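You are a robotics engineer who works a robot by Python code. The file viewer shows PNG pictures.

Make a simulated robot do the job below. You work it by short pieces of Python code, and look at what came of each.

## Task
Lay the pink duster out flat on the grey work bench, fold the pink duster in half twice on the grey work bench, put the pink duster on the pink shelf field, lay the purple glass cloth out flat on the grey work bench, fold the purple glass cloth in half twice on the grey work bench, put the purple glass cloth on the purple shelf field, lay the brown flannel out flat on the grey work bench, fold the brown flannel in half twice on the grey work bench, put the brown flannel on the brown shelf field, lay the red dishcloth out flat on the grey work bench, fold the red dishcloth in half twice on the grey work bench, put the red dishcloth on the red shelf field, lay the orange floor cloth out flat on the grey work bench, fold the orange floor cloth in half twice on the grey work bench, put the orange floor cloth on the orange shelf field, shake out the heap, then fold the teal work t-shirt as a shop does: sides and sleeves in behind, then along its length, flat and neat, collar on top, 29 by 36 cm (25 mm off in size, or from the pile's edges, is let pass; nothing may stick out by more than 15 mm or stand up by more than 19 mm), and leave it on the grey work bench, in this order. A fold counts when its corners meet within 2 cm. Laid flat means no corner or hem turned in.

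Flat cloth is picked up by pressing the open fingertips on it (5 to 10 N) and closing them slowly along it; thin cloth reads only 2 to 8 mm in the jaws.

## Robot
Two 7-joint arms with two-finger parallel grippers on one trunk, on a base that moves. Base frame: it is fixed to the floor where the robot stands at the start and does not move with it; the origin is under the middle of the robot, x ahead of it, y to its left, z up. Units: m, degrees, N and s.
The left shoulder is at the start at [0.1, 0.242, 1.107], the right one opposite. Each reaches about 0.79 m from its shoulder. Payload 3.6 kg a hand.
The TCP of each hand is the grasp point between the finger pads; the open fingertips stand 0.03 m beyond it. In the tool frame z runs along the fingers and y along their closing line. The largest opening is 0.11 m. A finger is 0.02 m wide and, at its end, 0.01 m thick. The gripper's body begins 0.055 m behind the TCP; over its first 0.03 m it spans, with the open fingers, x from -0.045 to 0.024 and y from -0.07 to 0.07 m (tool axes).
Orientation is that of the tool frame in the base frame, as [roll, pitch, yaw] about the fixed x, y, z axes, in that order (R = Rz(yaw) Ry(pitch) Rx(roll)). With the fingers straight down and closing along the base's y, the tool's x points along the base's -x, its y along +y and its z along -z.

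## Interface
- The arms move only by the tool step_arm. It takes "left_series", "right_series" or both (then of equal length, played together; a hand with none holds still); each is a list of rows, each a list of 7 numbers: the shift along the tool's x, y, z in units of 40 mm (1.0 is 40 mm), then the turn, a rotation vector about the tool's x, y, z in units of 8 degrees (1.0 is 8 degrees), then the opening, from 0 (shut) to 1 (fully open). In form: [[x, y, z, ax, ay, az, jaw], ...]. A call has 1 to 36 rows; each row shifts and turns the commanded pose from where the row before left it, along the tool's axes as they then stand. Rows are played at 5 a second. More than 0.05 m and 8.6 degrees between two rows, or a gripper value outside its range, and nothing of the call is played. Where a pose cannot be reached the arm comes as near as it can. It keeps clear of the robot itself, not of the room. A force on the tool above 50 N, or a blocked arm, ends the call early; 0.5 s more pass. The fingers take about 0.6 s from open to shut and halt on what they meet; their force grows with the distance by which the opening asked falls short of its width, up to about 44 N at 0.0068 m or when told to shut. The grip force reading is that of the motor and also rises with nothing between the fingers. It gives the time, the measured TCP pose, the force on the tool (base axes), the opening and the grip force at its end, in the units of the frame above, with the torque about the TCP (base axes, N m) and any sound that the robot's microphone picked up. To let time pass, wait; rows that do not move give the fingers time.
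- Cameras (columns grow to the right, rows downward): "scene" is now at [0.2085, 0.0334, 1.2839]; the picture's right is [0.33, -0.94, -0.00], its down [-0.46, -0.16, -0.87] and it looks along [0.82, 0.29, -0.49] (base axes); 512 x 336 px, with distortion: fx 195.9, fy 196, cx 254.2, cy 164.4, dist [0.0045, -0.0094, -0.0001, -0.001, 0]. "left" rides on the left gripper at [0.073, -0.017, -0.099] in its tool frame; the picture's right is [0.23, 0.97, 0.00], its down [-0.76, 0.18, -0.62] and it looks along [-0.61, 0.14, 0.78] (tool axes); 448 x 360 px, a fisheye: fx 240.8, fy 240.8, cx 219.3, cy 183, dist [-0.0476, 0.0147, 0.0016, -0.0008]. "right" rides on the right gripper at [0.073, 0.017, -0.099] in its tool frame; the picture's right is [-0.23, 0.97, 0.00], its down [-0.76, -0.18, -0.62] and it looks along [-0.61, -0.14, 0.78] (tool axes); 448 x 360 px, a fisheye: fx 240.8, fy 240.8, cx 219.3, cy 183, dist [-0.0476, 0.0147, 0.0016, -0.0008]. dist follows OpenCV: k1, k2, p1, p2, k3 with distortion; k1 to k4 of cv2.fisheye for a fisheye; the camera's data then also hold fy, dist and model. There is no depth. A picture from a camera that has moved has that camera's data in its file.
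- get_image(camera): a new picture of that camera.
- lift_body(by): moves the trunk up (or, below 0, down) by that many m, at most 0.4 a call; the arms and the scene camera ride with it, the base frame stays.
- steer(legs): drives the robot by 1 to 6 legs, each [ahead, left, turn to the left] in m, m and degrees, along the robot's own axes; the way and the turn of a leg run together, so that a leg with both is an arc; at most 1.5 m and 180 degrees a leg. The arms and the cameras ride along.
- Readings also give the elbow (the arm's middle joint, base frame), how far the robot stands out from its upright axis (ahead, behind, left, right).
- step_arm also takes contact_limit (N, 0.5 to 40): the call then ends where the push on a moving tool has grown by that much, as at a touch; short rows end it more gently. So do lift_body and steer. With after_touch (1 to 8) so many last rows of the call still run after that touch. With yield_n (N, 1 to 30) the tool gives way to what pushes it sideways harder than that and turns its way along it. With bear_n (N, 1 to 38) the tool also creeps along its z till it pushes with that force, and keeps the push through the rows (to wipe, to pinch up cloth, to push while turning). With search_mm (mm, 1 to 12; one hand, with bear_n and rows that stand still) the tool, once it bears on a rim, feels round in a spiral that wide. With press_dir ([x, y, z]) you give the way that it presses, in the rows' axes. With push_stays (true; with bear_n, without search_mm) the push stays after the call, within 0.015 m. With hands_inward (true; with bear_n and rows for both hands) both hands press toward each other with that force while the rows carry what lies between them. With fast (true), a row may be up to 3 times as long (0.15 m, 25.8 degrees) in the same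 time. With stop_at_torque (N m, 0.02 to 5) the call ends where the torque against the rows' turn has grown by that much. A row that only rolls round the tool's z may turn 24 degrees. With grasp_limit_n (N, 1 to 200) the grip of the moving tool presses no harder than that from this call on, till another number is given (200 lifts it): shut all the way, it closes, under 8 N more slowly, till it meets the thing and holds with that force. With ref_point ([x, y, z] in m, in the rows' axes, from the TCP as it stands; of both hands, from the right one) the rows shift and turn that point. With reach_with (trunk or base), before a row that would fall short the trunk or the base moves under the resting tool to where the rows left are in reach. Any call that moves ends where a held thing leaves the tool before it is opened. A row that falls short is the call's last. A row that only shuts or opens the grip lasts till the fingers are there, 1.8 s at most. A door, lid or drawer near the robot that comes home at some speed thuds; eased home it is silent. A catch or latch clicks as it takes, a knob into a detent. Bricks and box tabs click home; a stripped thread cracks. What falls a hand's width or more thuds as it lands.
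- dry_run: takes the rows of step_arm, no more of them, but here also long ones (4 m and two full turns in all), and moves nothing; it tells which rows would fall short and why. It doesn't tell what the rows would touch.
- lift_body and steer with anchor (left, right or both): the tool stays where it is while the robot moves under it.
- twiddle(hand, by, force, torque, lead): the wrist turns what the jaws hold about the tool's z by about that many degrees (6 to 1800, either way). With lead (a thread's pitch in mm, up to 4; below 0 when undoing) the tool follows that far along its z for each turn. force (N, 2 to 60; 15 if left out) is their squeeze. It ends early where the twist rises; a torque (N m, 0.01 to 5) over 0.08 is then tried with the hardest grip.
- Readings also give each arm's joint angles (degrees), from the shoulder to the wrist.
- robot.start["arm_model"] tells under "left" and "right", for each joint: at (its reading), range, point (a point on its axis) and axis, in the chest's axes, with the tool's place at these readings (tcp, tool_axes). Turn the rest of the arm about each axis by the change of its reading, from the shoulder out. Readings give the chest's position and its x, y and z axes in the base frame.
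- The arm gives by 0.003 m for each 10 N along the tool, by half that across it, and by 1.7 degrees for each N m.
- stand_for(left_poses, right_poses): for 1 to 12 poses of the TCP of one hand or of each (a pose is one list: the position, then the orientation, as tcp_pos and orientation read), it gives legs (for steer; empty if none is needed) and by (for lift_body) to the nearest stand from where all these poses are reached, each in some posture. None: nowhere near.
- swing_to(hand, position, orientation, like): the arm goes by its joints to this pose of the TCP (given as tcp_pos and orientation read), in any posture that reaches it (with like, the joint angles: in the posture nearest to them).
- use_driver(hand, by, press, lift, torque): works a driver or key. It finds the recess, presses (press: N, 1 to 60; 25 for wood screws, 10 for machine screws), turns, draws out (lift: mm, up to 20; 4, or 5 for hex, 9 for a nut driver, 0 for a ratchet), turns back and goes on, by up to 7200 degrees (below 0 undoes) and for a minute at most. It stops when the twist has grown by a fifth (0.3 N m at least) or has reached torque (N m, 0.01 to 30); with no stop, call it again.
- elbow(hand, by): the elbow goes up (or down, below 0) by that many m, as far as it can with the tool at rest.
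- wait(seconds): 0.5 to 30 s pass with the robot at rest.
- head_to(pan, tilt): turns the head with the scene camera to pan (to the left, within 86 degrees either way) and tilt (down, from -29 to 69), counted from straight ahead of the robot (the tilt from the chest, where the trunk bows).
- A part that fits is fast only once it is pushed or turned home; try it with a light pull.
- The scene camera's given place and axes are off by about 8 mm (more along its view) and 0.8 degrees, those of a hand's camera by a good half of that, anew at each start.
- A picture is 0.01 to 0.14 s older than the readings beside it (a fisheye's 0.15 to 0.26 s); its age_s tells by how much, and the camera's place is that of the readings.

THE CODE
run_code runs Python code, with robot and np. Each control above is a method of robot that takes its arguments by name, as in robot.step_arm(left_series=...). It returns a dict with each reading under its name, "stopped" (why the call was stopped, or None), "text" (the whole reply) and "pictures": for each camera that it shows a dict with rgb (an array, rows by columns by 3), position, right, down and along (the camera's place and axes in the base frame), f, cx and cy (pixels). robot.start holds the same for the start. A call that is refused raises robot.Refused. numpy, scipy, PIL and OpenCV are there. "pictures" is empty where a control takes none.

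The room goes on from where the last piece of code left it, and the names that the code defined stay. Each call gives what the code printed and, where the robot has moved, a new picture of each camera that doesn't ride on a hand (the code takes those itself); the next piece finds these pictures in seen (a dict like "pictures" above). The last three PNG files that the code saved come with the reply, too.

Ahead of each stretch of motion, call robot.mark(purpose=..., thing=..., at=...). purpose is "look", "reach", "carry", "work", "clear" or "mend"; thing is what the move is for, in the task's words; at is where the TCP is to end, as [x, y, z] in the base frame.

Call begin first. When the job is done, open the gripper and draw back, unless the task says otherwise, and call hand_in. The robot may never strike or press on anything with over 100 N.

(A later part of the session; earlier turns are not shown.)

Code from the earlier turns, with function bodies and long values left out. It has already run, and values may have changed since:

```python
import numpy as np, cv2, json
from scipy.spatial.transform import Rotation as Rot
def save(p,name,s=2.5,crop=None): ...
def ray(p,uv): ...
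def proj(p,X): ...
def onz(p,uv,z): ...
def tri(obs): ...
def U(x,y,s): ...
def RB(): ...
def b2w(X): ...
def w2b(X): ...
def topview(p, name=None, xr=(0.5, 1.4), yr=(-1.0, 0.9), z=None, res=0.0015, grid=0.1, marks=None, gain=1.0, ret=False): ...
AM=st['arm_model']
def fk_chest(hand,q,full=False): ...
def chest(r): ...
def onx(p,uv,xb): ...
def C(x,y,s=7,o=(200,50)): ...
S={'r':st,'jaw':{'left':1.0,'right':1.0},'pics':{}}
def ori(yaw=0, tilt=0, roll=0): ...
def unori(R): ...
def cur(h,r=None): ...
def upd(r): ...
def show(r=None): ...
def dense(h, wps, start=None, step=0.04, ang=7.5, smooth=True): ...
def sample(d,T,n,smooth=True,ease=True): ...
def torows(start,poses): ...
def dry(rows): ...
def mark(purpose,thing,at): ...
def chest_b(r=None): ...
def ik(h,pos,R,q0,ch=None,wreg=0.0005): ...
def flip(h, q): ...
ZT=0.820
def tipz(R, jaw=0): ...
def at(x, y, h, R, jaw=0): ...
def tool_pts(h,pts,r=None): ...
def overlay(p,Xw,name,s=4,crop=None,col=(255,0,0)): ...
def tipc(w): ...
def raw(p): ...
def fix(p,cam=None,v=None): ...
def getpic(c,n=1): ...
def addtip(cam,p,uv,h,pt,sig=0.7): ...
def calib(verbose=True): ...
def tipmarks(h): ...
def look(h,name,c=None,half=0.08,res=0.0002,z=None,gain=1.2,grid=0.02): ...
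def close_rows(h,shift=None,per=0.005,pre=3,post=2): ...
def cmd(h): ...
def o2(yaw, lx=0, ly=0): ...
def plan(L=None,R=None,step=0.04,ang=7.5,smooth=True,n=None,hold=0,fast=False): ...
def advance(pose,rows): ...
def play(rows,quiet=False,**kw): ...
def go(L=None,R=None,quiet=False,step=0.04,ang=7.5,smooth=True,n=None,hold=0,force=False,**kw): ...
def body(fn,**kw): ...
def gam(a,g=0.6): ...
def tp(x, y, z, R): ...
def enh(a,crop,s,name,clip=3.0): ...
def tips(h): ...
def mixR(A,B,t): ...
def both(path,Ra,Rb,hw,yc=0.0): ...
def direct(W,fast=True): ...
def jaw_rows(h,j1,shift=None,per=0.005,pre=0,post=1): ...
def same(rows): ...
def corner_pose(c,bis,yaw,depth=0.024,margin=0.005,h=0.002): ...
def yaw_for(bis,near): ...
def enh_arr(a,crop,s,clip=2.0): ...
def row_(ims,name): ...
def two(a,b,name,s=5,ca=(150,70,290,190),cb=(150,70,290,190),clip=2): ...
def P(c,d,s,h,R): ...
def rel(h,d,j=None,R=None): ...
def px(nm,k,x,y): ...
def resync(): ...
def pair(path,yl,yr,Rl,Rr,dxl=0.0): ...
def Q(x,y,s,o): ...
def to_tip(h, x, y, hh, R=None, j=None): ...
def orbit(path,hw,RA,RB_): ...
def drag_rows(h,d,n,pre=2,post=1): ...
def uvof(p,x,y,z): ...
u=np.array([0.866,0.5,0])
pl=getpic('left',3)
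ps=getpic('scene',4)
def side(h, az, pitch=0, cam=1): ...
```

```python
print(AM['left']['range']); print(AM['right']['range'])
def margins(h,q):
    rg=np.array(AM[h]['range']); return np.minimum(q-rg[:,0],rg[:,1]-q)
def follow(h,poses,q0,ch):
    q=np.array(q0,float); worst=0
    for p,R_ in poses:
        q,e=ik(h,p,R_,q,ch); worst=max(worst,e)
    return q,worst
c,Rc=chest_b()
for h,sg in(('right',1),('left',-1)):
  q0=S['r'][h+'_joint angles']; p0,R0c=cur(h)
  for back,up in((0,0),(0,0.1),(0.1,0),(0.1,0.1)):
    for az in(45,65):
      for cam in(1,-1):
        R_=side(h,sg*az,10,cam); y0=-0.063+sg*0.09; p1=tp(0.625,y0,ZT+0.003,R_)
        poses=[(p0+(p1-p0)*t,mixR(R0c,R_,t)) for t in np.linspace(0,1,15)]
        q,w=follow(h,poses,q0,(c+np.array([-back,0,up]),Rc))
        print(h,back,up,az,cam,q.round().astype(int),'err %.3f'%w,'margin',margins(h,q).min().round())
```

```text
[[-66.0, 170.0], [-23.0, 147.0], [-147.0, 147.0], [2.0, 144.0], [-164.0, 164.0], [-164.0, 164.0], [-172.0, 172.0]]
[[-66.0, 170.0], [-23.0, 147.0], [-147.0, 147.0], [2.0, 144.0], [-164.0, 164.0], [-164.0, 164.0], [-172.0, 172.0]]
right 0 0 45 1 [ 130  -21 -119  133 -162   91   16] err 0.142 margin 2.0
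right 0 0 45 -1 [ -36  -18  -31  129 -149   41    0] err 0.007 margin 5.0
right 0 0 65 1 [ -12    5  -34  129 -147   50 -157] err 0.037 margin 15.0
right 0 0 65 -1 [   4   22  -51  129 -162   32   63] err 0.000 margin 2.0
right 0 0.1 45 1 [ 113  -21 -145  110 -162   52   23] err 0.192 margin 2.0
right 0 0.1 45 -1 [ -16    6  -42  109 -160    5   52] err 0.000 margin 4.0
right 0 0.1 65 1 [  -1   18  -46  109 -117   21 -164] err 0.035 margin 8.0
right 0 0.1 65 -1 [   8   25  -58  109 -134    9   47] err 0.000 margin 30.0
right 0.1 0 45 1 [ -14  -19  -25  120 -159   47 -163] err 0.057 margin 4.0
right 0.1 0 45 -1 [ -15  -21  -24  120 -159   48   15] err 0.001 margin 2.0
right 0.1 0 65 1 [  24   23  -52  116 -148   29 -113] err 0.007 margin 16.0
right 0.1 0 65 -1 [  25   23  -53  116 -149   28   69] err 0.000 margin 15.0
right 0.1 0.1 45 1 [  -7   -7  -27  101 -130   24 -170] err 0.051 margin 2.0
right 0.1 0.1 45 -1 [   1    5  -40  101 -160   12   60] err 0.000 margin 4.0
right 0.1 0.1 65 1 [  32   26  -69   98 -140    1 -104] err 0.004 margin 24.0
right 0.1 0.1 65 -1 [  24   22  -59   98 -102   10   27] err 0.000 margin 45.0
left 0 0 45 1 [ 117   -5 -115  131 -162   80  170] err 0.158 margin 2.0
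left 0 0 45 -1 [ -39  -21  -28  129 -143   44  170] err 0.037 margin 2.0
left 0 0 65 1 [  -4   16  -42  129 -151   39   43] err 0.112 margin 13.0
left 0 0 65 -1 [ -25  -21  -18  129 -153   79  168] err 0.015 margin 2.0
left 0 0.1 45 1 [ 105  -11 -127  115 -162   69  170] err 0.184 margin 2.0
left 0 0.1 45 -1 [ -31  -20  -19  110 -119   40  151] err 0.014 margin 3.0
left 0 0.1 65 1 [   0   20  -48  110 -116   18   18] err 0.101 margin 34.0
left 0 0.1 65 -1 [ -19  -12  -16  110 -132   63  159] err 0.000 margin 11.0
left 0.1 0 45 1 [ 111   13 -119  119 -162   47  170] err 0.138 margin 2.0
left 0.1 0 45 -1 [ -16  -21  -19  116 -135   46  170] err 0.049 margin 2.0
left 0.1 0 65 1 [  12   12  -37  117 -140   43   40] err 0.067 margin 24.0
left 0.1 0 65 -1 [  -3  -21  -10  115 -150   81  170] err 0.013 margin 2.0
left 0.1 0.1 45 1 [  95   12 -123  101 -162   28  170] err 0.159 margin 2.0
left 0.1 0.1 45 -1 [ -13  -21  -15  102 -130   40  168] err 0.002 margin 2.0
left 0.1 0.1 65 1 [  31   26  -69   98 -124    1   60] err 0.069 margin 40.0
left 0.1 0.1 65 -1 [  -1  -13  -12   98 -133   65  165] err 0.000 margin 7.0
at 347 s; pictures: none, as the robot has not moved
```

```python
Rl=o2(268,0,0); j=0.04/0.11
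mark('mend','pink duster',at(0.781,-0.04,0.004,Rl))
go(L=[rel('left',[0,0,0.018],0.0),(at(0.781,-0.036,0.04,Rl),Rl,j)],R=[rel('right',[-0.02,-0.02,0.01]),rel('right',[-0.06,-0.05,0.03])],step=0.03,hold=1,quiet=True)
ps=getpic('scene',4)
pl=look('left','l.png',c=(0.77,-0.03),half=0.11,res=0.00022,z=ZT+0.004,grid=0.01)
topview(ps,'s.png',xr=(0.6,0.9),yr=(-0.15,0.15),res=0.0004,grid=0.02,z=ZT)
```

```text
at 349 s; pictures: scene, l.png, s.png
```

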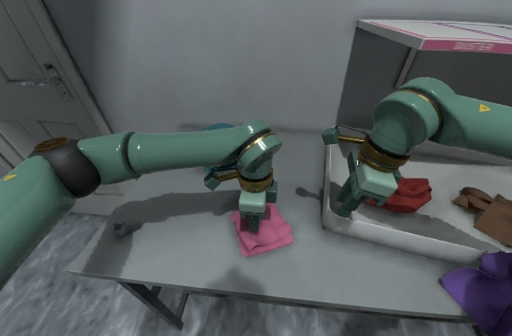

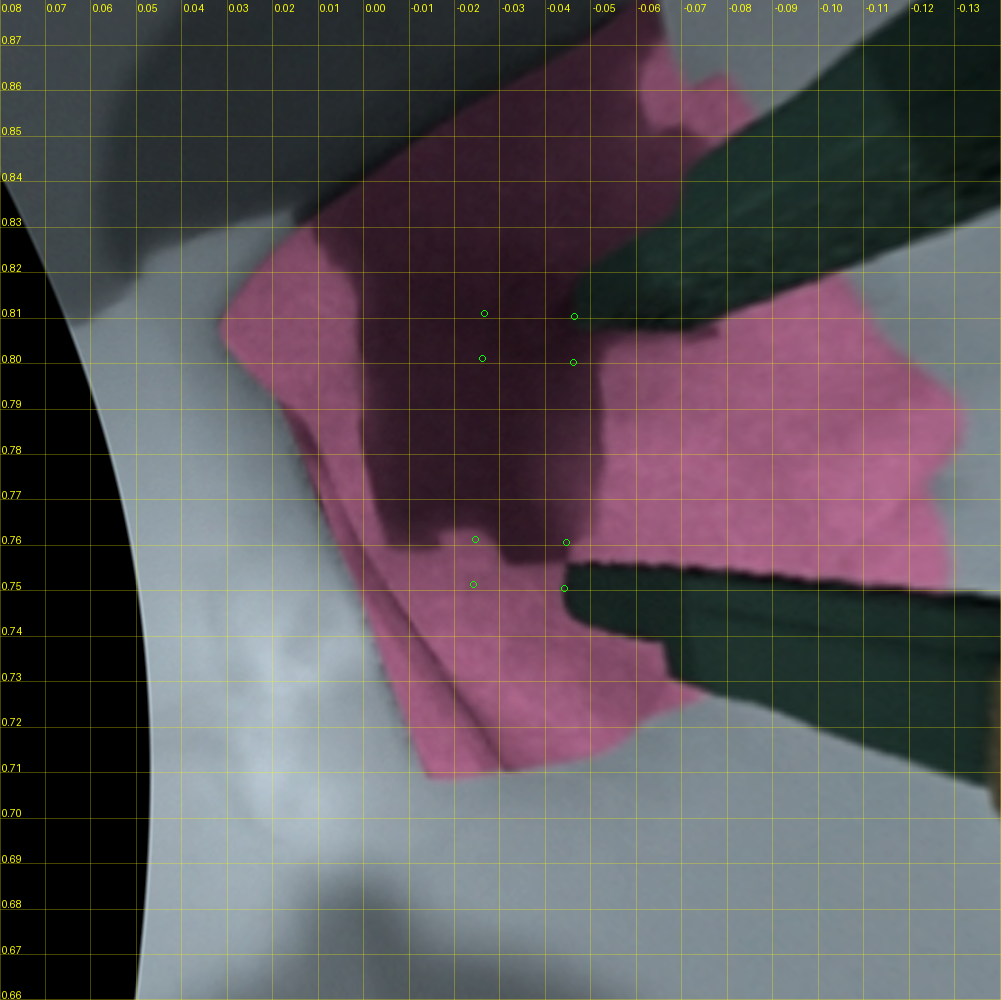

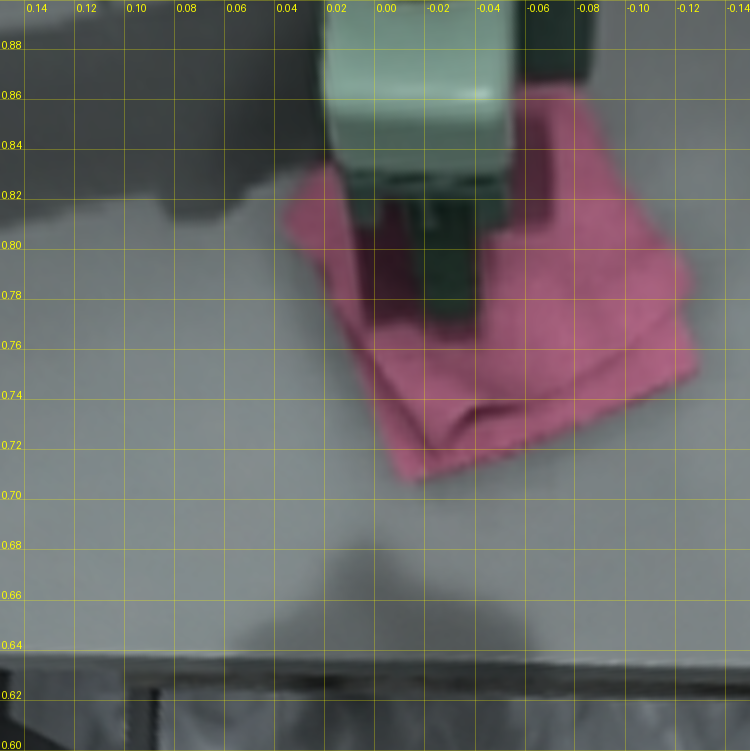

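```python
go(L=[to_tip('left',0.7815,-0.043,0.004)],step=0.02,quiet=True)
p,R_=cmd('left'); pc=cur('left')[0]
def Z(a): return Rot.from_euler('z',a,degrees=True).as_matrix()
mark('mend','pink duster',at(0.659,0.04,0.004,Rl))
rows=plan(L=[(p+np.array([0.659-pc[0],0.04-pc[1],0]),Z(65)@R_,j)],step=0.018,ang=7)
rows['left']=[[0,0,0,0,0,0,j]]*2+rows['left']+[[0,0,0,0,0,0,j]]
print(dry(rows))
play(rows,bear_n=3)
ps=getpic('scene',4)
pl=look('left','l.png',c=(0.66,0.04),half=0.11,res=0.00025,z=ZT+0.004,grid=0.01)
save(ps,'s.png',2.5)
```

```text
left hand would fall short: row 10, 11, 12 (row 10: joint 5, 7 at its end (1 is at the shoulder); short by 0.011 m and 5.0 degrees; another posture of the arm reaches the last pose; with reach_with the robot looks for a place from which the rows are in reach)
t 352.1 stopped: None
  left [0.6881 0.0205 0.8531] [-42.4  -0.2  -0.3] F [ 1.1 -0.8  3. ] w 0.0397 g 0.2 q [72, 28, -70, 124, -163, 137, 174]
  right [ 0.7804 -0.2239  0.9587] [-100.3   -9.8   -1.4] F [-0.9 -0.7 -0.2] w 0.0277 g 0.0 q [111, 46, -92, 112, -110, 99, -44]
  base [ 0.299 -0.063] -0.1 chest [ 0.379 -0.065  1.11 ] bow 13.0 trunk [-0.223, 0.54]
  ! left hand out of reach, approached as far as the arm can: row 10 (row 10: joint 5, 7 at its end (1 is at the shoulder); short by 0.011 m and 5.0 degrees)
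at 352 s; pictures: scene, l.png, s.png
```

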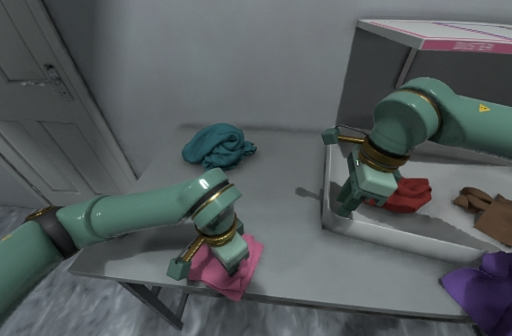

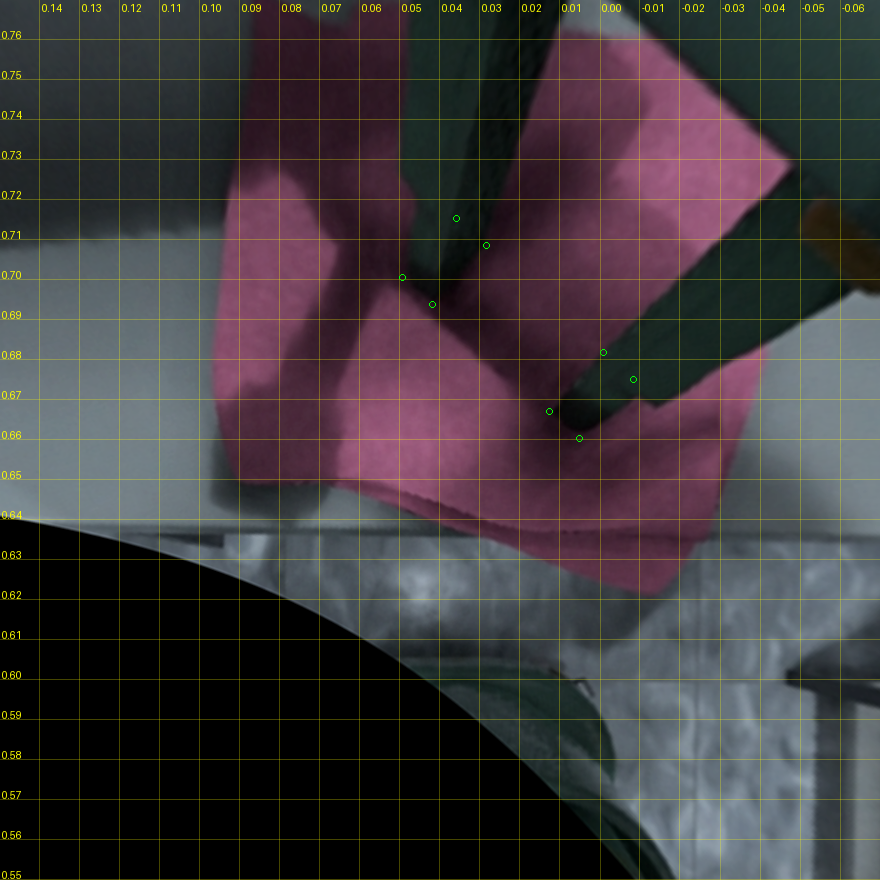

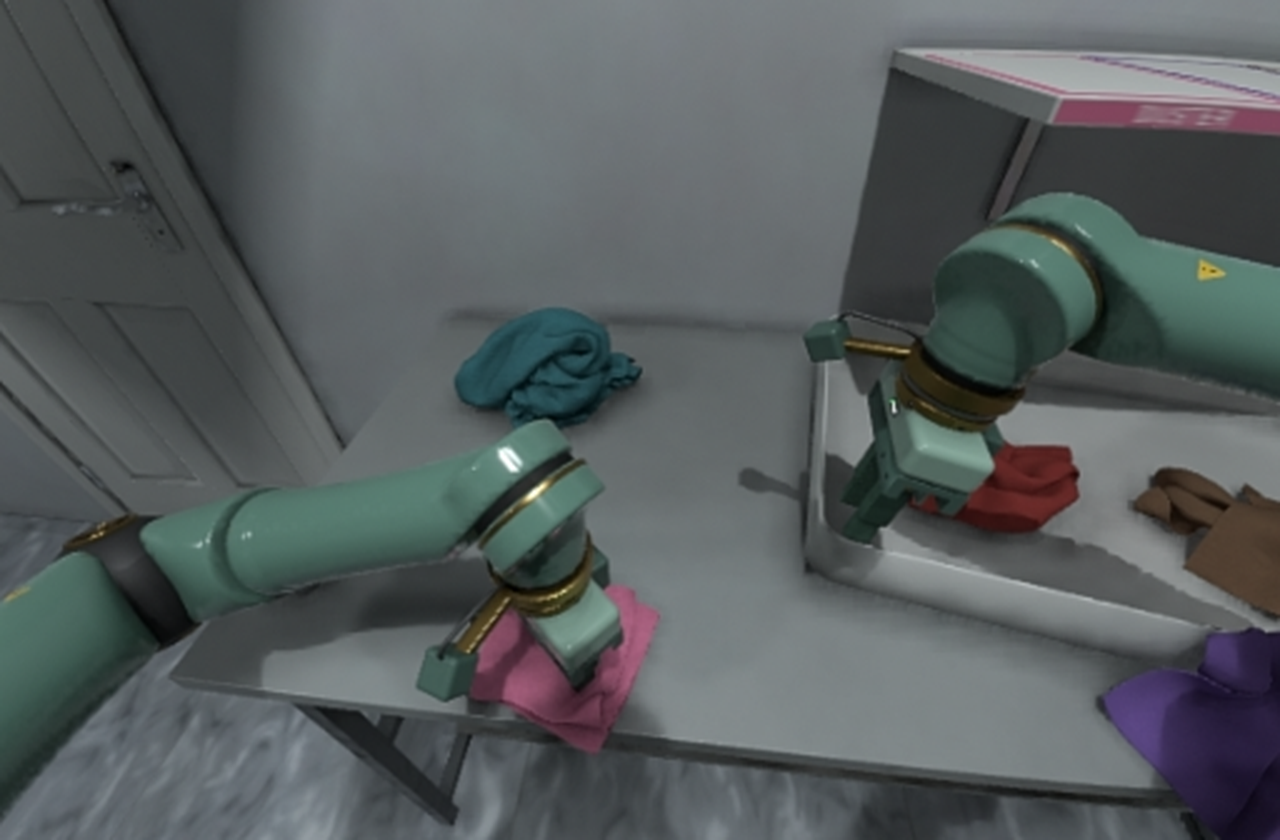

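```python
r=body('lift_body',by=0.10,anchor='left'); show()
p,R_=cmd('left')
for a in(15,10,5,0):
    rows=plan(L=[(p+np.array([-0.029,0.012,0]),Z(a)@R_,j)],step=0.015,ang=6)
    print(a,dry(rows)[:200])
```

```text
t 353.1 stopped: None
  left [0.6879 0.0209 0.8532] [-42.7  -0.3  -0.4] F [-0.9 -0.4  2.4] w 0.0398 g 0.1 q [70, 28, -71, 122, -164, 136, 172]
  right [ 0.7788 -0.2241  0.9739] [-100.3   -9.7   -1.4] F [-0.   0.3 -0.3] w 0.0277 g 0.2 q [110, 45, -93, 111, -110, 98, -45]
  base [ 0.299 -0.063] -0.1 chest [ 0.374 -0.065  1.124] bow 12.1 trunk [-0.238, 0.525]
15 left hand would fall short: row 1, 2, 3 (row 1: joint 5, 7 at its end (1 is at the shoulder); short by 0.01 m and 5.0 degrees; another posture of the arm reaches the last pose; with reach_with the rob
10 left hand would fall short: row 1, 2, 3 (row 1: joint 5, 7 at its end (1 is at the shoulder); short by 0.01 m and 3.0 degrees; another posture of the arm reaches the last pose; with reach_with the rob
5 left hand would fall short: row 1, 2, 3 (row 1: joint 5, 7 at its end (1 is at the shoulder); short by 0.008 m and 1.0 degrees; another posture of the arm reaches the last pose; with reach_with the ro
0 left hand would fall short: row 2 (row 2: joint 5, 7 at its end (1 is at the shoulder); short by 0.011 m and 1.0 degrees; another posture of the arm reaches the last pose; with reach_with the robot lo
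at 353 s; pictures: scene
```

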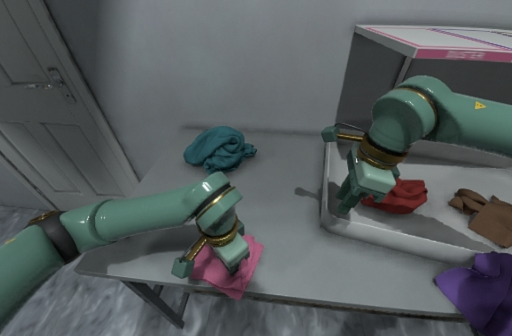

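```python
Rl=o2(272,0,-4); j=0.024/0.11
go(L=[rel('left',[0.002,0.002,0.02],R=Z(-8)@cmd('left')[1]),(at(0.697,0.03,0.025,Rl),Rl,j)],step=0.03,quiet=True)
go(L=[to_tip('left',0.699,0.032,0.003,o2(272))],step=0.02,quiet=True)
def slide(h,d,a,step=0.018,N=3,pre=2):
    p,R_=cmd(h); j=S['jaw'][h]
    rows=plan(**{h[0].upper():[(p+np.array([d[0],d[1],0]),Z(a)@R_,j)]},step=step,ang=7)
    rows[h]=[[0,0,0,0,0,0,j]]*pre+rows[h]+[[0,0,0,0,0,0,j]]
    t=dry(rows)
    if 'every row is in reach' not in t: raise RuntimeError(t)
    return play(rows,bear_n=N)
slide('left',(-0.032,0.004),19,step=0.012)
ps=getpic('scene',4)
pl=look('left','l.png',c=(0.66,0.04),half=0.11,res=0.00025,z=ZT+0.004,grid=0.01)
save(ps,'s.png',5,(150,200,330,336))
```

```text
t 358.1 stopped: None
  left [0.666  0.0364 0.8538] [-68.9  -0.    0.3] F [ 0.9 -1.2  3.8] w 0.0237 g 0.1 q [74, 32, -77, 128, -157, 128, 156]
  right [ 0.7788 -0.2241  0.9742] [-100.3   -9.7   -1.4] F [ 0.7 -0.1  0.5] w 0.0277 g 0.1 q [110, 45, -93, 111, -110, 98, -45]
  base [ 0.299 -0.063] -0.1 chest [ 0.373 -0.064  1.126] bow 12.1 trunk [-0.237, 0.526]
at 358 s; pictures: scene, l.png, s.png
```

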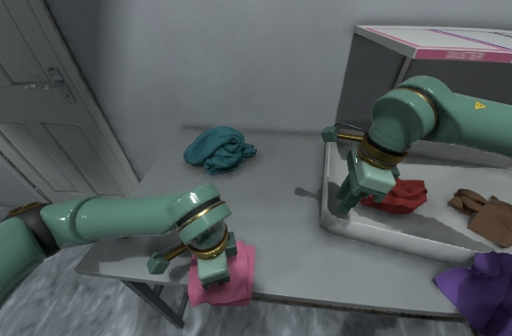

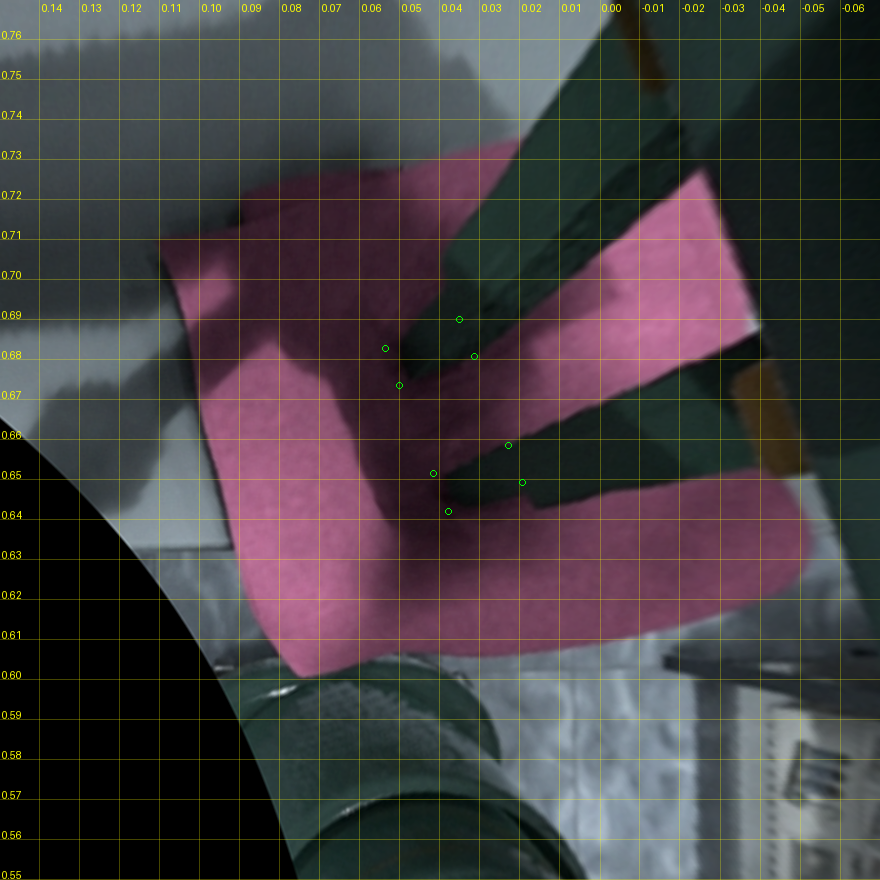

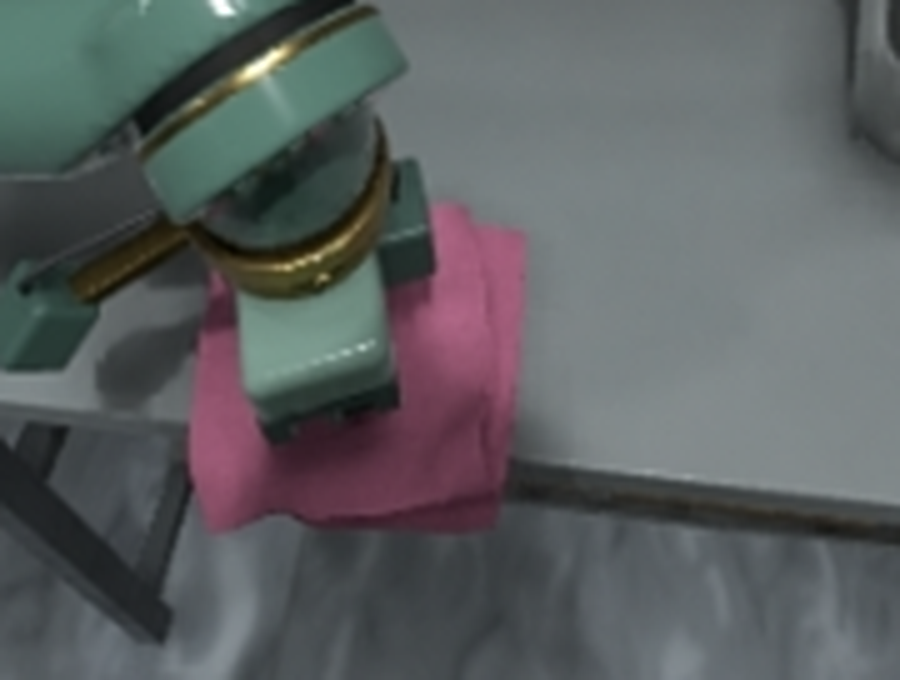

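```python
Rl=o2(270,0,-15)
mark('mend','pink duster',tp(0.62,0.025,ZT+0.003,side('right',58,22,-1)))
go(L=[rel('left',[0,0.002,0.02]),(at(0.68,0.13,0.04,Rl),Rl,0.2)],step=0.035,quiet=True)
r=body('lift_body',by=0.085); show()
Rs=side('right',58,22,-1); d=Rs[:,2]; j=0.045/0.11
G=np.array([0.617,0.028,ZT+0.002])
pre=G-0.065*d*np.array([1,1,0.3])+np.array([-0.012,0,0])
mid=mixR(cur('right')[1],Rs,0.55)
W=dict(R=[(np.array([0.66,-0.13,0.97]),mid,j),(tp(*(pre+[-0.005,-0.01,0.05]),Rs),Rs,j),(tp(*pre,Rs),Rs,j)])
print(dry(plan(**W)))
```

```text
t 361.3 stopped: None
  left [0.6806 0.1376 0.974 ] [-90.3  15.3  -0.1] F [-0.   0.3  0.6] w 0.0223 g 0.0 q [59, 57, -54, 128, -133, 110, 118]
  right [ 0.7811 -0.2254  1.0561] [-100.3   -9.7   -1.5] F [ 0.  -0.4 -0.2] w 0.0277 g 0.0 q [104, 42, -91, 104, -111, 100, -50]
  base [ 0.299 -0.063] -0.1 chest [ 0.347 -0.064  1.208] bow 7.5 trunk [-0.323, 0.44]
right hand would fall short: row 16 (row 16: the arm would meet the robot's body; short by 0.004 m and 2.0 degrees; another posture of the arm reaches the last pose; with reach_with the robot looks for a place from which the rows are in reach)
at 361 s; pictures: scene
```

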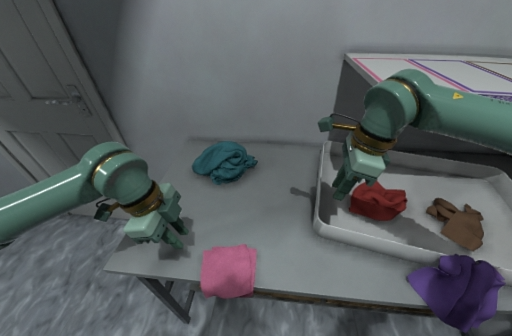

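```python
def hand_pts(h,p,R_,w):
    s=1 if h=='right' else -1
    P_=[]
    for x in(-0.024,0.024):
        for y in(-0.07,0.07):
            for z in(-0.055,-0.085,-0.11): P_.append((x,y,z))
    for y in(-0.02,0.02):
        for z in(-0.055,-0.1): P_.append((-0.045,y,z))
    for dx in(-0.018,0.018):
        for dy in(-0.018,0.018):
            for dz in(-0.018,0.018): P_.append((0.073+dx,0.017*s+dy,-0.099+dz))
    for x in(-0.01,0.01):
        for y in(-w/2-0.01,-w/2,w/2,w/2+0.01): P_.append((x,y,0.03))
    return p+np.array(P_)@R_.T
def bench_clear(P_):
    dx=0.635-P_[:,0]; dz=P_[:,2]-ZT
    dd=np.where((dx>0)&(dz>0),np.hypot(dx,dz),np.maximum(dx,dz)); i=dd.argmin(); return round(float(dd[i]),4),int(i)
for az,pt in((58,22),(63,25),(66,28),(70,30)):
    Rs=side('right',az,pt,-1); d=Rs[:,2]
    pre=G+np.array([-0.035,-0.025,0.004])
    mid=mixR(cur('right')[1],Rs,0.55)
    W=dict(R=[(np.array([0.66,-0.13,0.99]),mid,j),(tp(*(pre+[0,-0.01,0.05]),Rs),Rs,j),(tp(*pre,Rs),Rs,j),(tp(*G,Rs),Rs,j)])
    print(az,pt,bench_clear(hand_pts('right',tp(*G,Rs),Rs,0.045)),bench_clear(hand_pts('right',tp(*G,Rs),Rs,0.045)[:24]),dry(plan(**W))[:150])
ps=getpic('scene',4); pl=getpic('left',3); save(pl,'l.png',2.2); enh(ps['rgb'],(180,230,280,310),10,'s.png',2.0)
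```

```text
58 22 (0.0114, 23) (0.0114, 23) right hand would fall short: row 14, 15 (row 14: joint 5 at its end (1 is at the shoulder); short by 0.014 m and 4.0 degrees; another posture of the a
63 25 (0.0134, 30) (0.0172, 23) right hand would fall short: row 13, 14, 15 (row 13: joint 5 at its end (1 is at the shoulder); short by 0.004 m and 1.0 degrees; another posture of t
66 28 (0.0132, 30) (0.0232, 23) right hand would fall short: row 14, 15 (row 14: joint 5 at its end (1 is at the shoulder); short by 0.023 m and 7.0 degrees; another posture of the a
70 30 (0.0125, 30) (0.0272, 23) right hand would fall short: row 13, 14 (row 13: joint 5 at its end (1 is at the shoulder); short by 0.003 m and 1.0 degrees; another posture of the a
at 361 s; pictures: scene, l.png, s.png
```

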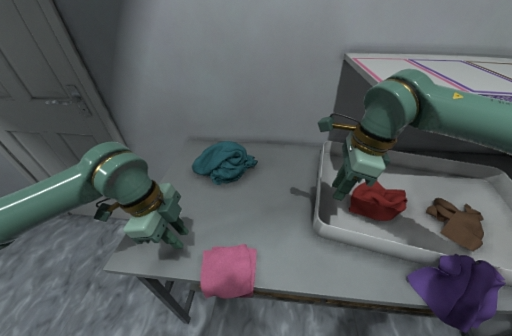

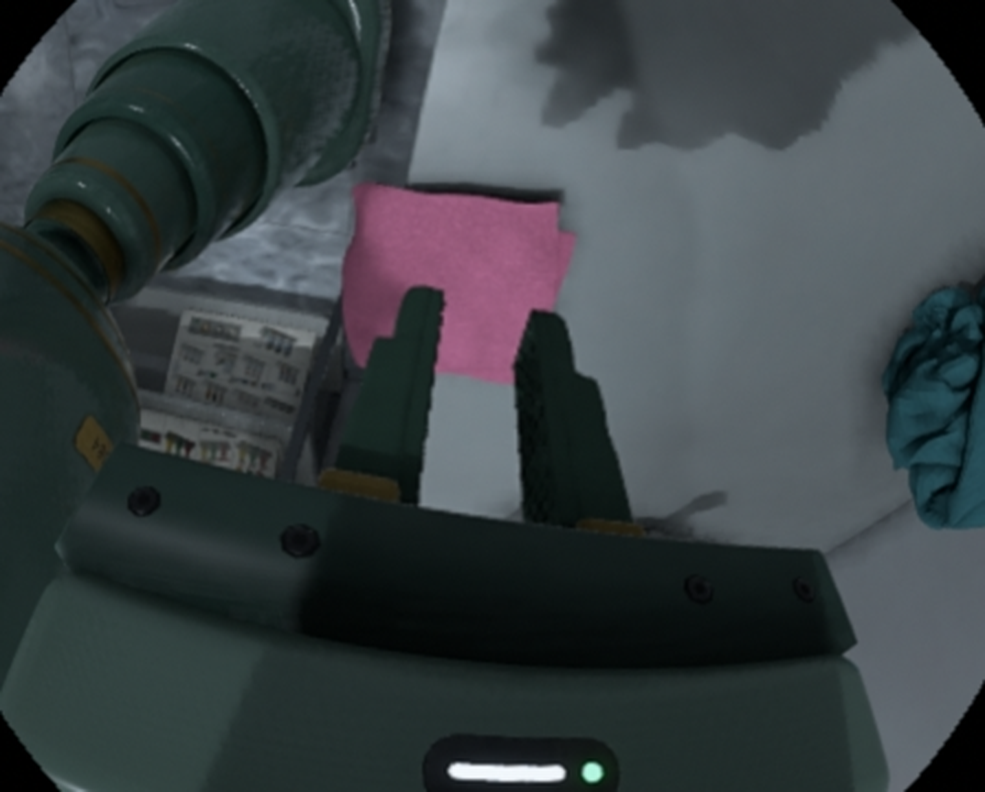

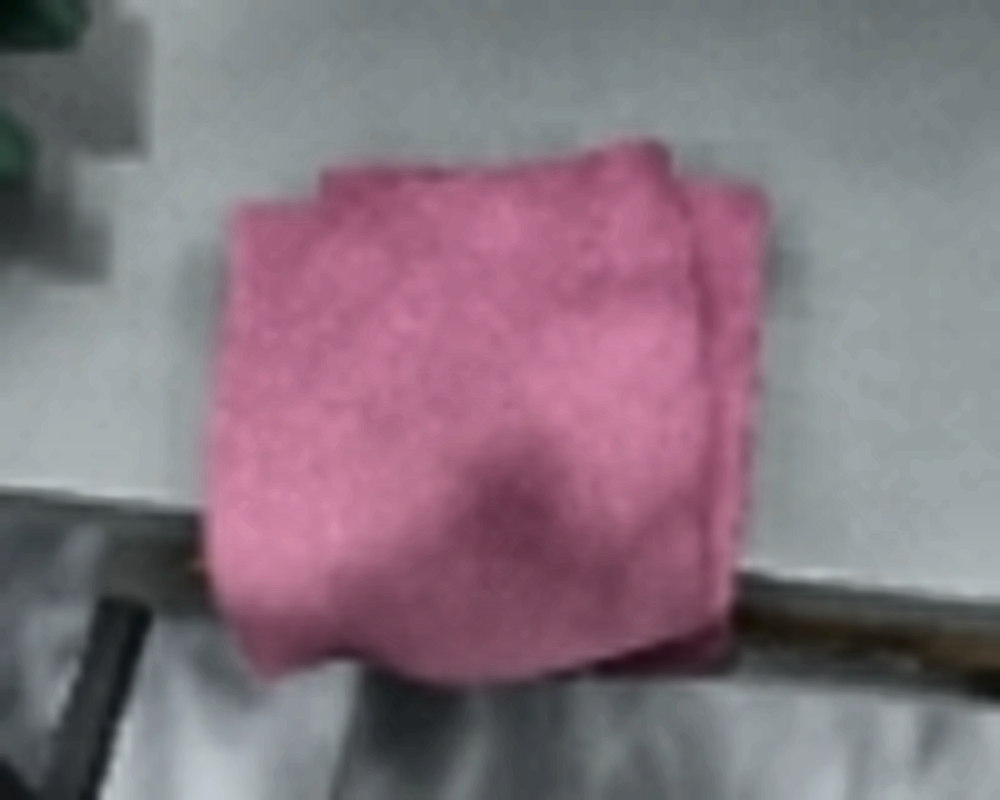

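```python
for az in(60,68,75,82):
  for pt in(12,20,27,33):
    Rs=side('right',az,pt,-1); d=Rs[:,2]
    pre=G+np.array([-0.03,-0.02,0.004])
    mid=mixR(cur('right')[1],Rs,0.55)
    W=dict(R=[(np.array([0.66,-0.11,0.99]),mid,j),(tp(*(pre+[0,-0.005,0.05]),Rs),Rs,j),(tp(*pre,Rs),Rs,j),(tp(*G,Rs),Rs,j)])
    t=dry(plan(**W))
    print(az,pt,bench_clear(hand_pts('right',tp(*G,Rs),Rs,0.045)),t[:130].replace('right hand would fall short:',''))
```

```text
60 12 (-0.0029, 23) every row is in reach
60 20 (0.0071, 23) every row is in reach
60 27 (0.0144, 30)  row 13, 14, 15 (row 13: joint 5 at its end (1 is at the shoulder); short by 0.024 m and 7.0 degrees; 
60 33 (0.0155, 30)  row 13, 14, 15, 16 (row 13: joint 5 at its end (1 is at the shoulder); short by 0.025 m and 8.0 degre
68 12 (-0.0092, 23) every row is in reach
68 20 (0.0071, 23) every row is in reach
68 27 (0.0126, 30) every row is in reach
68 33 (0.0133, 30) every row is in reach
75 12 (-0.0092, 23) every row is in reach
75 20 (0.0071, 19) every row is in reach
75 27 (0.011, 30) every row is in reach
75 33 (0.0115, 30) every row is in reach
82 12 (-0.0092, 19) every row is in reach
82 20 (0.0071, 19) every row is in reach
82 27 (0.0092, 9) every row is in reach
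82 33 (0.0095, 9) every row is in reach
at 361 s; pictures: scene
```

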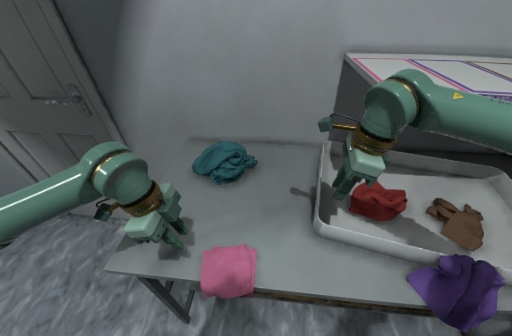

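```python
X,e=tri([(ps,Q(265,682,10,(180,230))),(pl,Q(358,186,2.2,(0,0)))]); print(w2b(X).round(4),e)
Rs=side('right',70,25,-1); d=Rs[:,2]
G=np.array([0.616,0.028,ZT-0.002]); pre=G+np.array([-0.033,-0.022,0.002])
mid=mixR(cur('right')[1],Rs,0.55)
Rl=o2(270,0,-15)
W=dict(R=[(np.array([0.66,-0.11,0.99]),mid,j),(tp(*(pre+[0,-0.005,0.05]),Rs),Rs,j),(tp(*pre,Rs),Rs,j)])
go(**W,hold=1)
ps=getpic('scene',4); pl=getpic('left',3); pr=getpic('right',3); two(pl,pr,'two.png',s=3,ca=(80,40,340,240),cb=(80,20,380,240),clip=2); save(ps,'s.png',2.5)
```

```text
[0.6107 0.0764 0.8007] [1.55077033598786, 2.5486069018493214]
t 365.4 stopped: None
  left [0.6799 0.137  0.9764] [-90.3  15.3   0. ] F [ 1.1  0.5 -0.1] w 0.0223 g 0.0 q [58, 57, -54, 128, -134, 109, 118]
  right [ 0.5701 -0.0178  0.837 ] [159.9  -0.  -65.1] F [-0.1  0.3 -0.1] w 0.0444 g 0.1 q [1, 26, -52, 120, -158, 38, 56]
  base [ 0.299 -0.063] -0.1 chest [ 0.346 -0.064  1.21 ] bow 7.4 trunk [-0.323, 0.44]
at 365 s; pictures: scene, two.png, s.png
```

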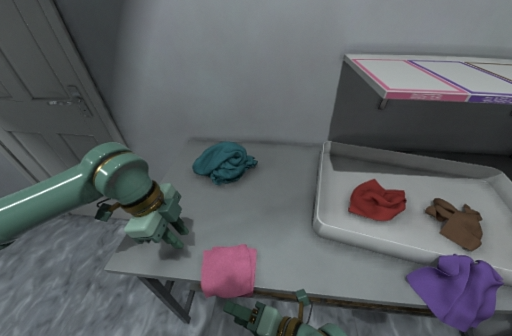

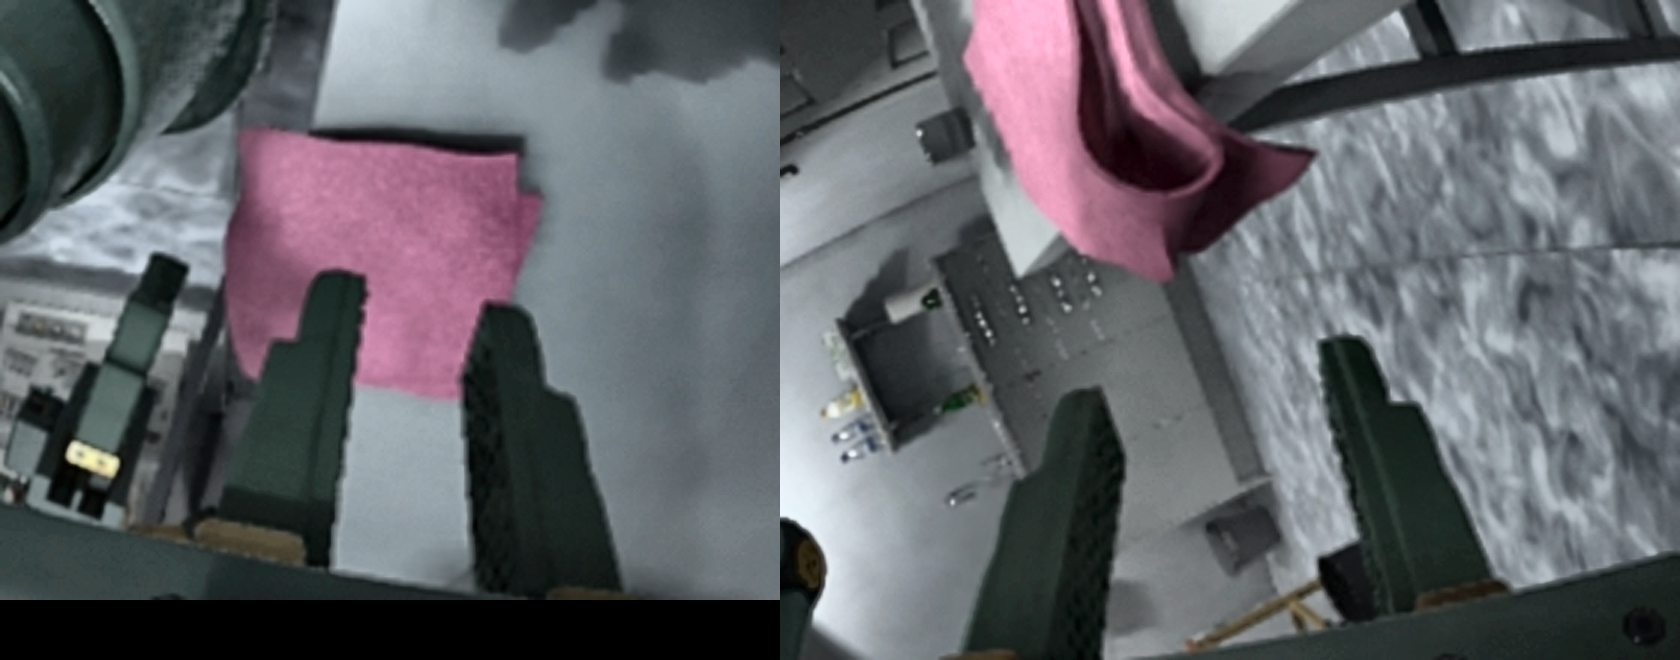

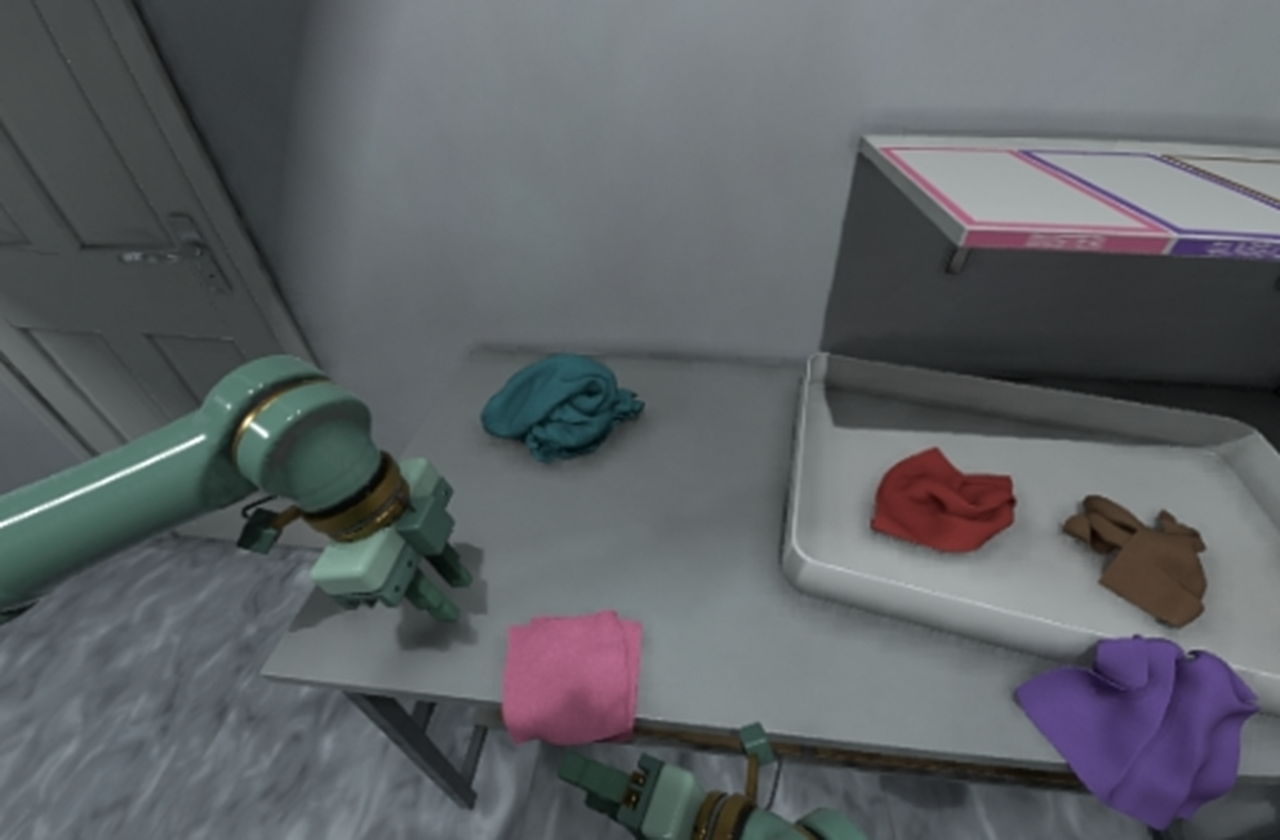

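```python
X,e=tri([(ps,Q(735,670,10,(180,230))),(pr,Q(535,152,3,(80,20)))]); print('F2',w2b(X).round(4),e)
X,e=tri([(ps,Q(265,682,10,(180,230))),(pr,Q(390,280,3,(80,20))),(pl,Q(241,129,3,(80,40)))]); print('centre',w2b(X).round(4),e)
for uv in [(445,160),(410,195),(330,165),(305,110)]:
    r_=ray(pr,Q(*uv,3,(80,20)))[0]; o=w2b(pr['position']); rb=RB().T@r_; t=(-0.032-o[1])/rb[1]; print(uv,(o+rb*t).round(4))
r_=ray(pr,Q(420,245,3,(80,20)))[0]; rb=RB().T@r_
for y in(0.02,0.04): t=(y-o[1])/rb[1]; print((o+rb*t).round(4))
```

```text
F2 [ 0.619  -0.0383  0.8069] [0.7869611822318632, 3.576473054385088]
centre [0.6081 0.0784 0.8012] [0.7065178974322889, 1.3434207746373308, 2.021565808592023]
(445, 160) [ 0.6239 -0.032   0.8189]
(410, 195) [ 0.6204 -0.032   0.8263]
(330, 165) [ 0.6287 -0.032   0.8359]
(305, 110) [ 0.6381 -0.032   0.8363]
[0.6133 0.02   0.8094]
[0.6136 0.04   0.8024]
at 365 s; pictures: none, as the robot has not moved
```

```python
def to_pt(h,P_,R=None,j=None):
    p,_=cur(h); pc,Rc=cmd(h); R=Rc if R is None else R; j=S['jaw'][h] if j is None else j
    return (tp(*P_,R)+(pc-p),R,j)
G=np.array([0.619,0.036,0.815]); j=0.06/0.11
go(R=[to_pt('right',G+[-0.025,-0.008,-0.002],j=j),to_pt('right',G,j=j)],step=0.015,hold=1)
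pr=getpic('right',3); enh(pr['rgb'],(100,20,360,230),4,'r.png',2)
```

```text
t 366.7 stopped: None
  left [0.6798 0.1371 0.9764] [-90.3  15.3   0. ] F [0.8 0.1 0.2] w 0.0223 g 0.0 q [58, 57, -54, 128, -134, 109, 118]
  right [0.6106 0.0099 0.8264] [159.9  -0.  -65. ] F [-0.2  0.7 -0.4] w 0.0596 g 0.1 q [8, 20, -53, 112, -154, 39, 54]
  base [ 0.299 -0.063] -0.1 chest [ 0.346 -0.064  1.21 ] bow 7.4 trunk [-0.323, 0.44]
at 367 s; pictures: scene, r.png
```

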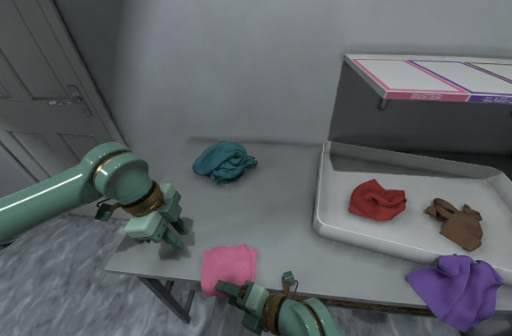

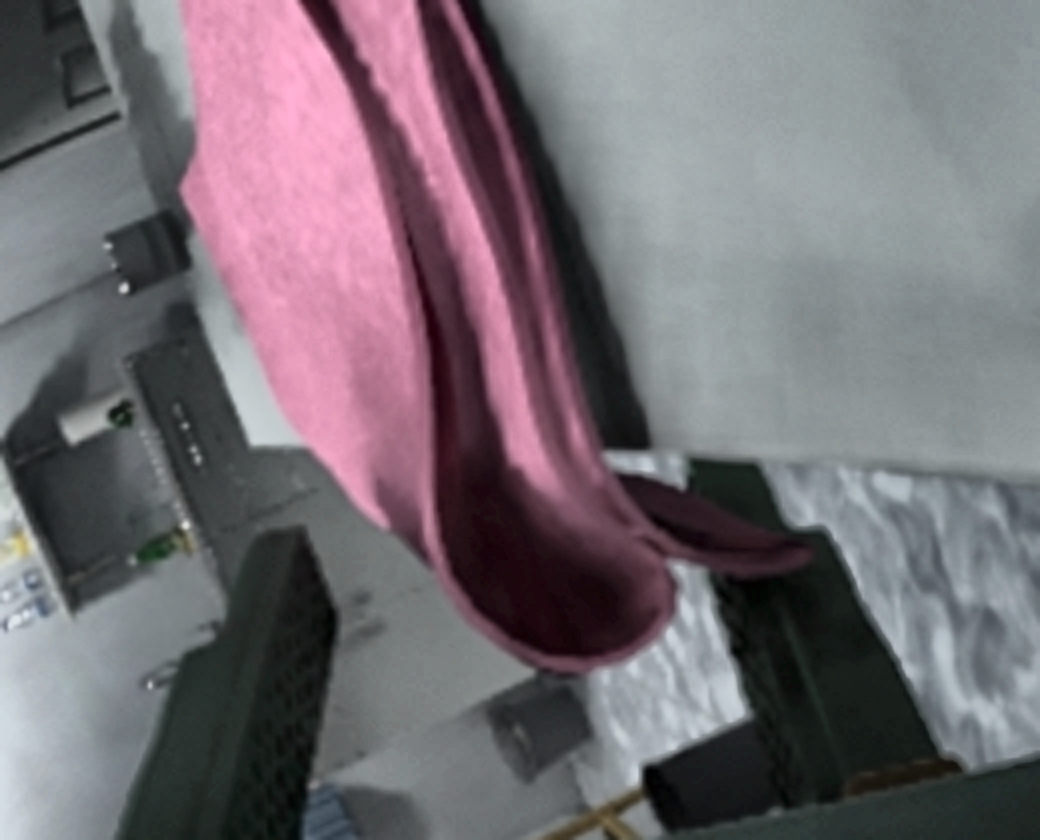

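```python
play({'right':close_rows('right',pre=0,post=2,per=0.012)})
pr=getpic('right',3); enh(pr['rgb'],(100,20,360,230),4,'r.png',2)
```

```text
t 374.2 stopped: None
  left [0.6796 0.1371 0.9765] [-90.3  15.3   0. ] F [-0.1 -0.   0.1] w 0.0223 g 0.0 q [58, 57, -54, 128, -134, 109, 118]
  right [0.6101 0.0097 0.8267] [ 1.6e+02  1.0e-01 -6.5e+01] F [-1.8  1.4  0.3] w 0.0036 g 14.4 q [8, 20, -53, 112, -154, 39, 54]
  base [ 0.299 -0.063] -0.1 chest [ 0.346 -0.064  1.21 ] bow 7.3 trunk [-0.323, 0.44]
at 374 s; pictures: scene, r.png
```

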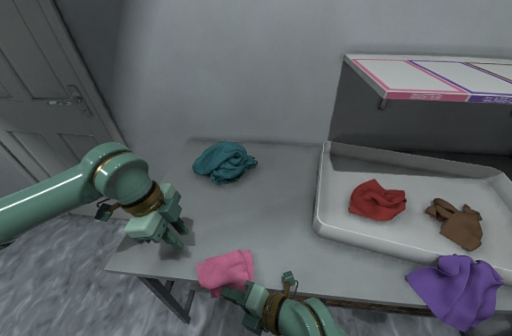

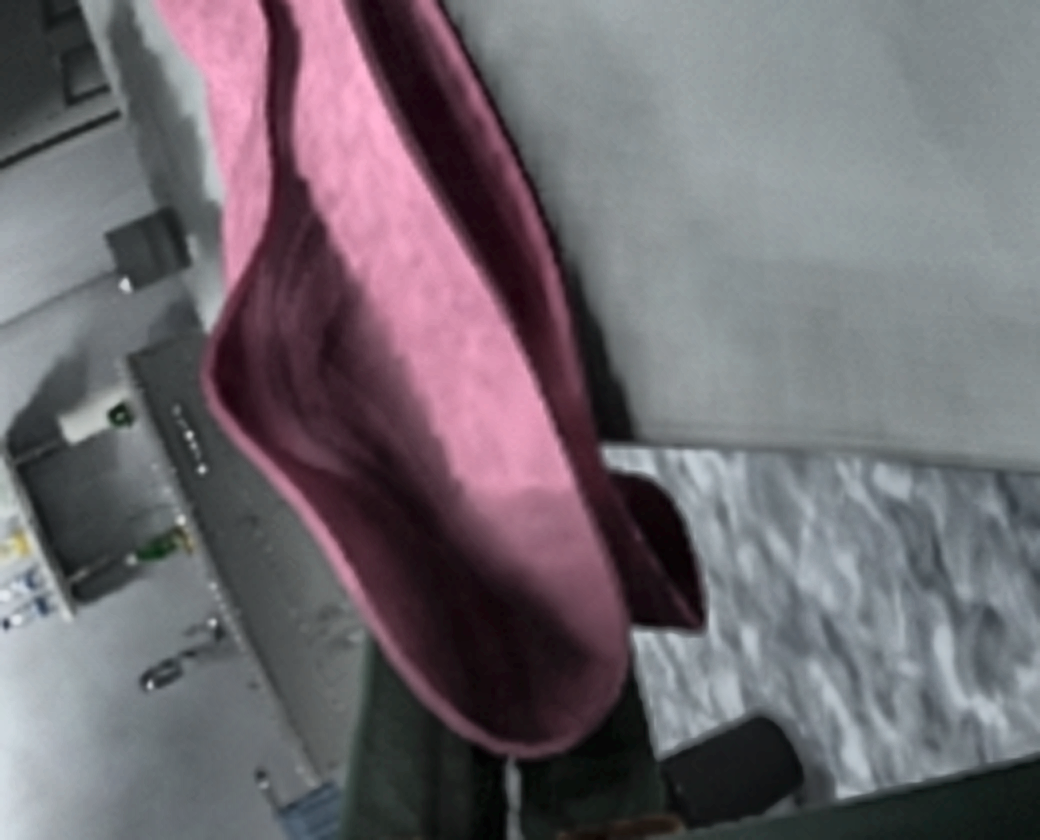

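```python
Rh=o2(-270,0,42); Rn_=cmd('right')[1]
mark('mend','pink duster',tp(0.595,0.036,ZT+0.15,Rh))
W=dict(R=[(tp(0.615,0.036,ZT+0.05,mixR(Rn_,Rh,0.3)),mixR(Rn_,Rh,0.3),0),(tp(0.61,0.03,ZT+0.12,mixR(Rn_,Rh,0.75)),mixR(Rn_,Rh,0.75),0),(tp(0.595,0.025,ZT+0.15,Rh),Rh,0)],
       L=[rel('left',[0,0.02,0.01]),rel('left',[0.01,0.04,0.03]),rel('left',[0.02,0.05,0.04])])
go(**W,step=0.03,hold=4)
ps=getpic('scene',4); pl=getpic('left',3); pr=getpic('right',3); two(pl,pr,'two.png',s=2.2,ca=(0,0,380,300),cb=(40,0,420,300),clip=2); save(ps,'s.png',2.5)
```

```text
DRY: right hand would fall short: row 2, 3, 4, 5, 6, 7, 8, 9, 10, 11, 12 (row 2: joint 5 at its end (1 is at the shoulder); short by 0.003 m and 1.0 degrees; another posture of the arm reaches the last pose; with reach_with the robot looks for a place from which the rows are in reach)
Traceback (most recent call last):
  File "code137", line 6, in <module>
    go(**W,step=0.03,hold=4)
    ~~^^^^^^^^^^^^^^^^^^^^^^
  File "code26", line 46, in go
    if not force: raise RuntimeError('not in reach')
                  ^^^^^^^^^^^^^^^^^^^^^^^^^^^^^^^^^^
RuntimeError: not in reach
at 374 s; pictures: scene
```

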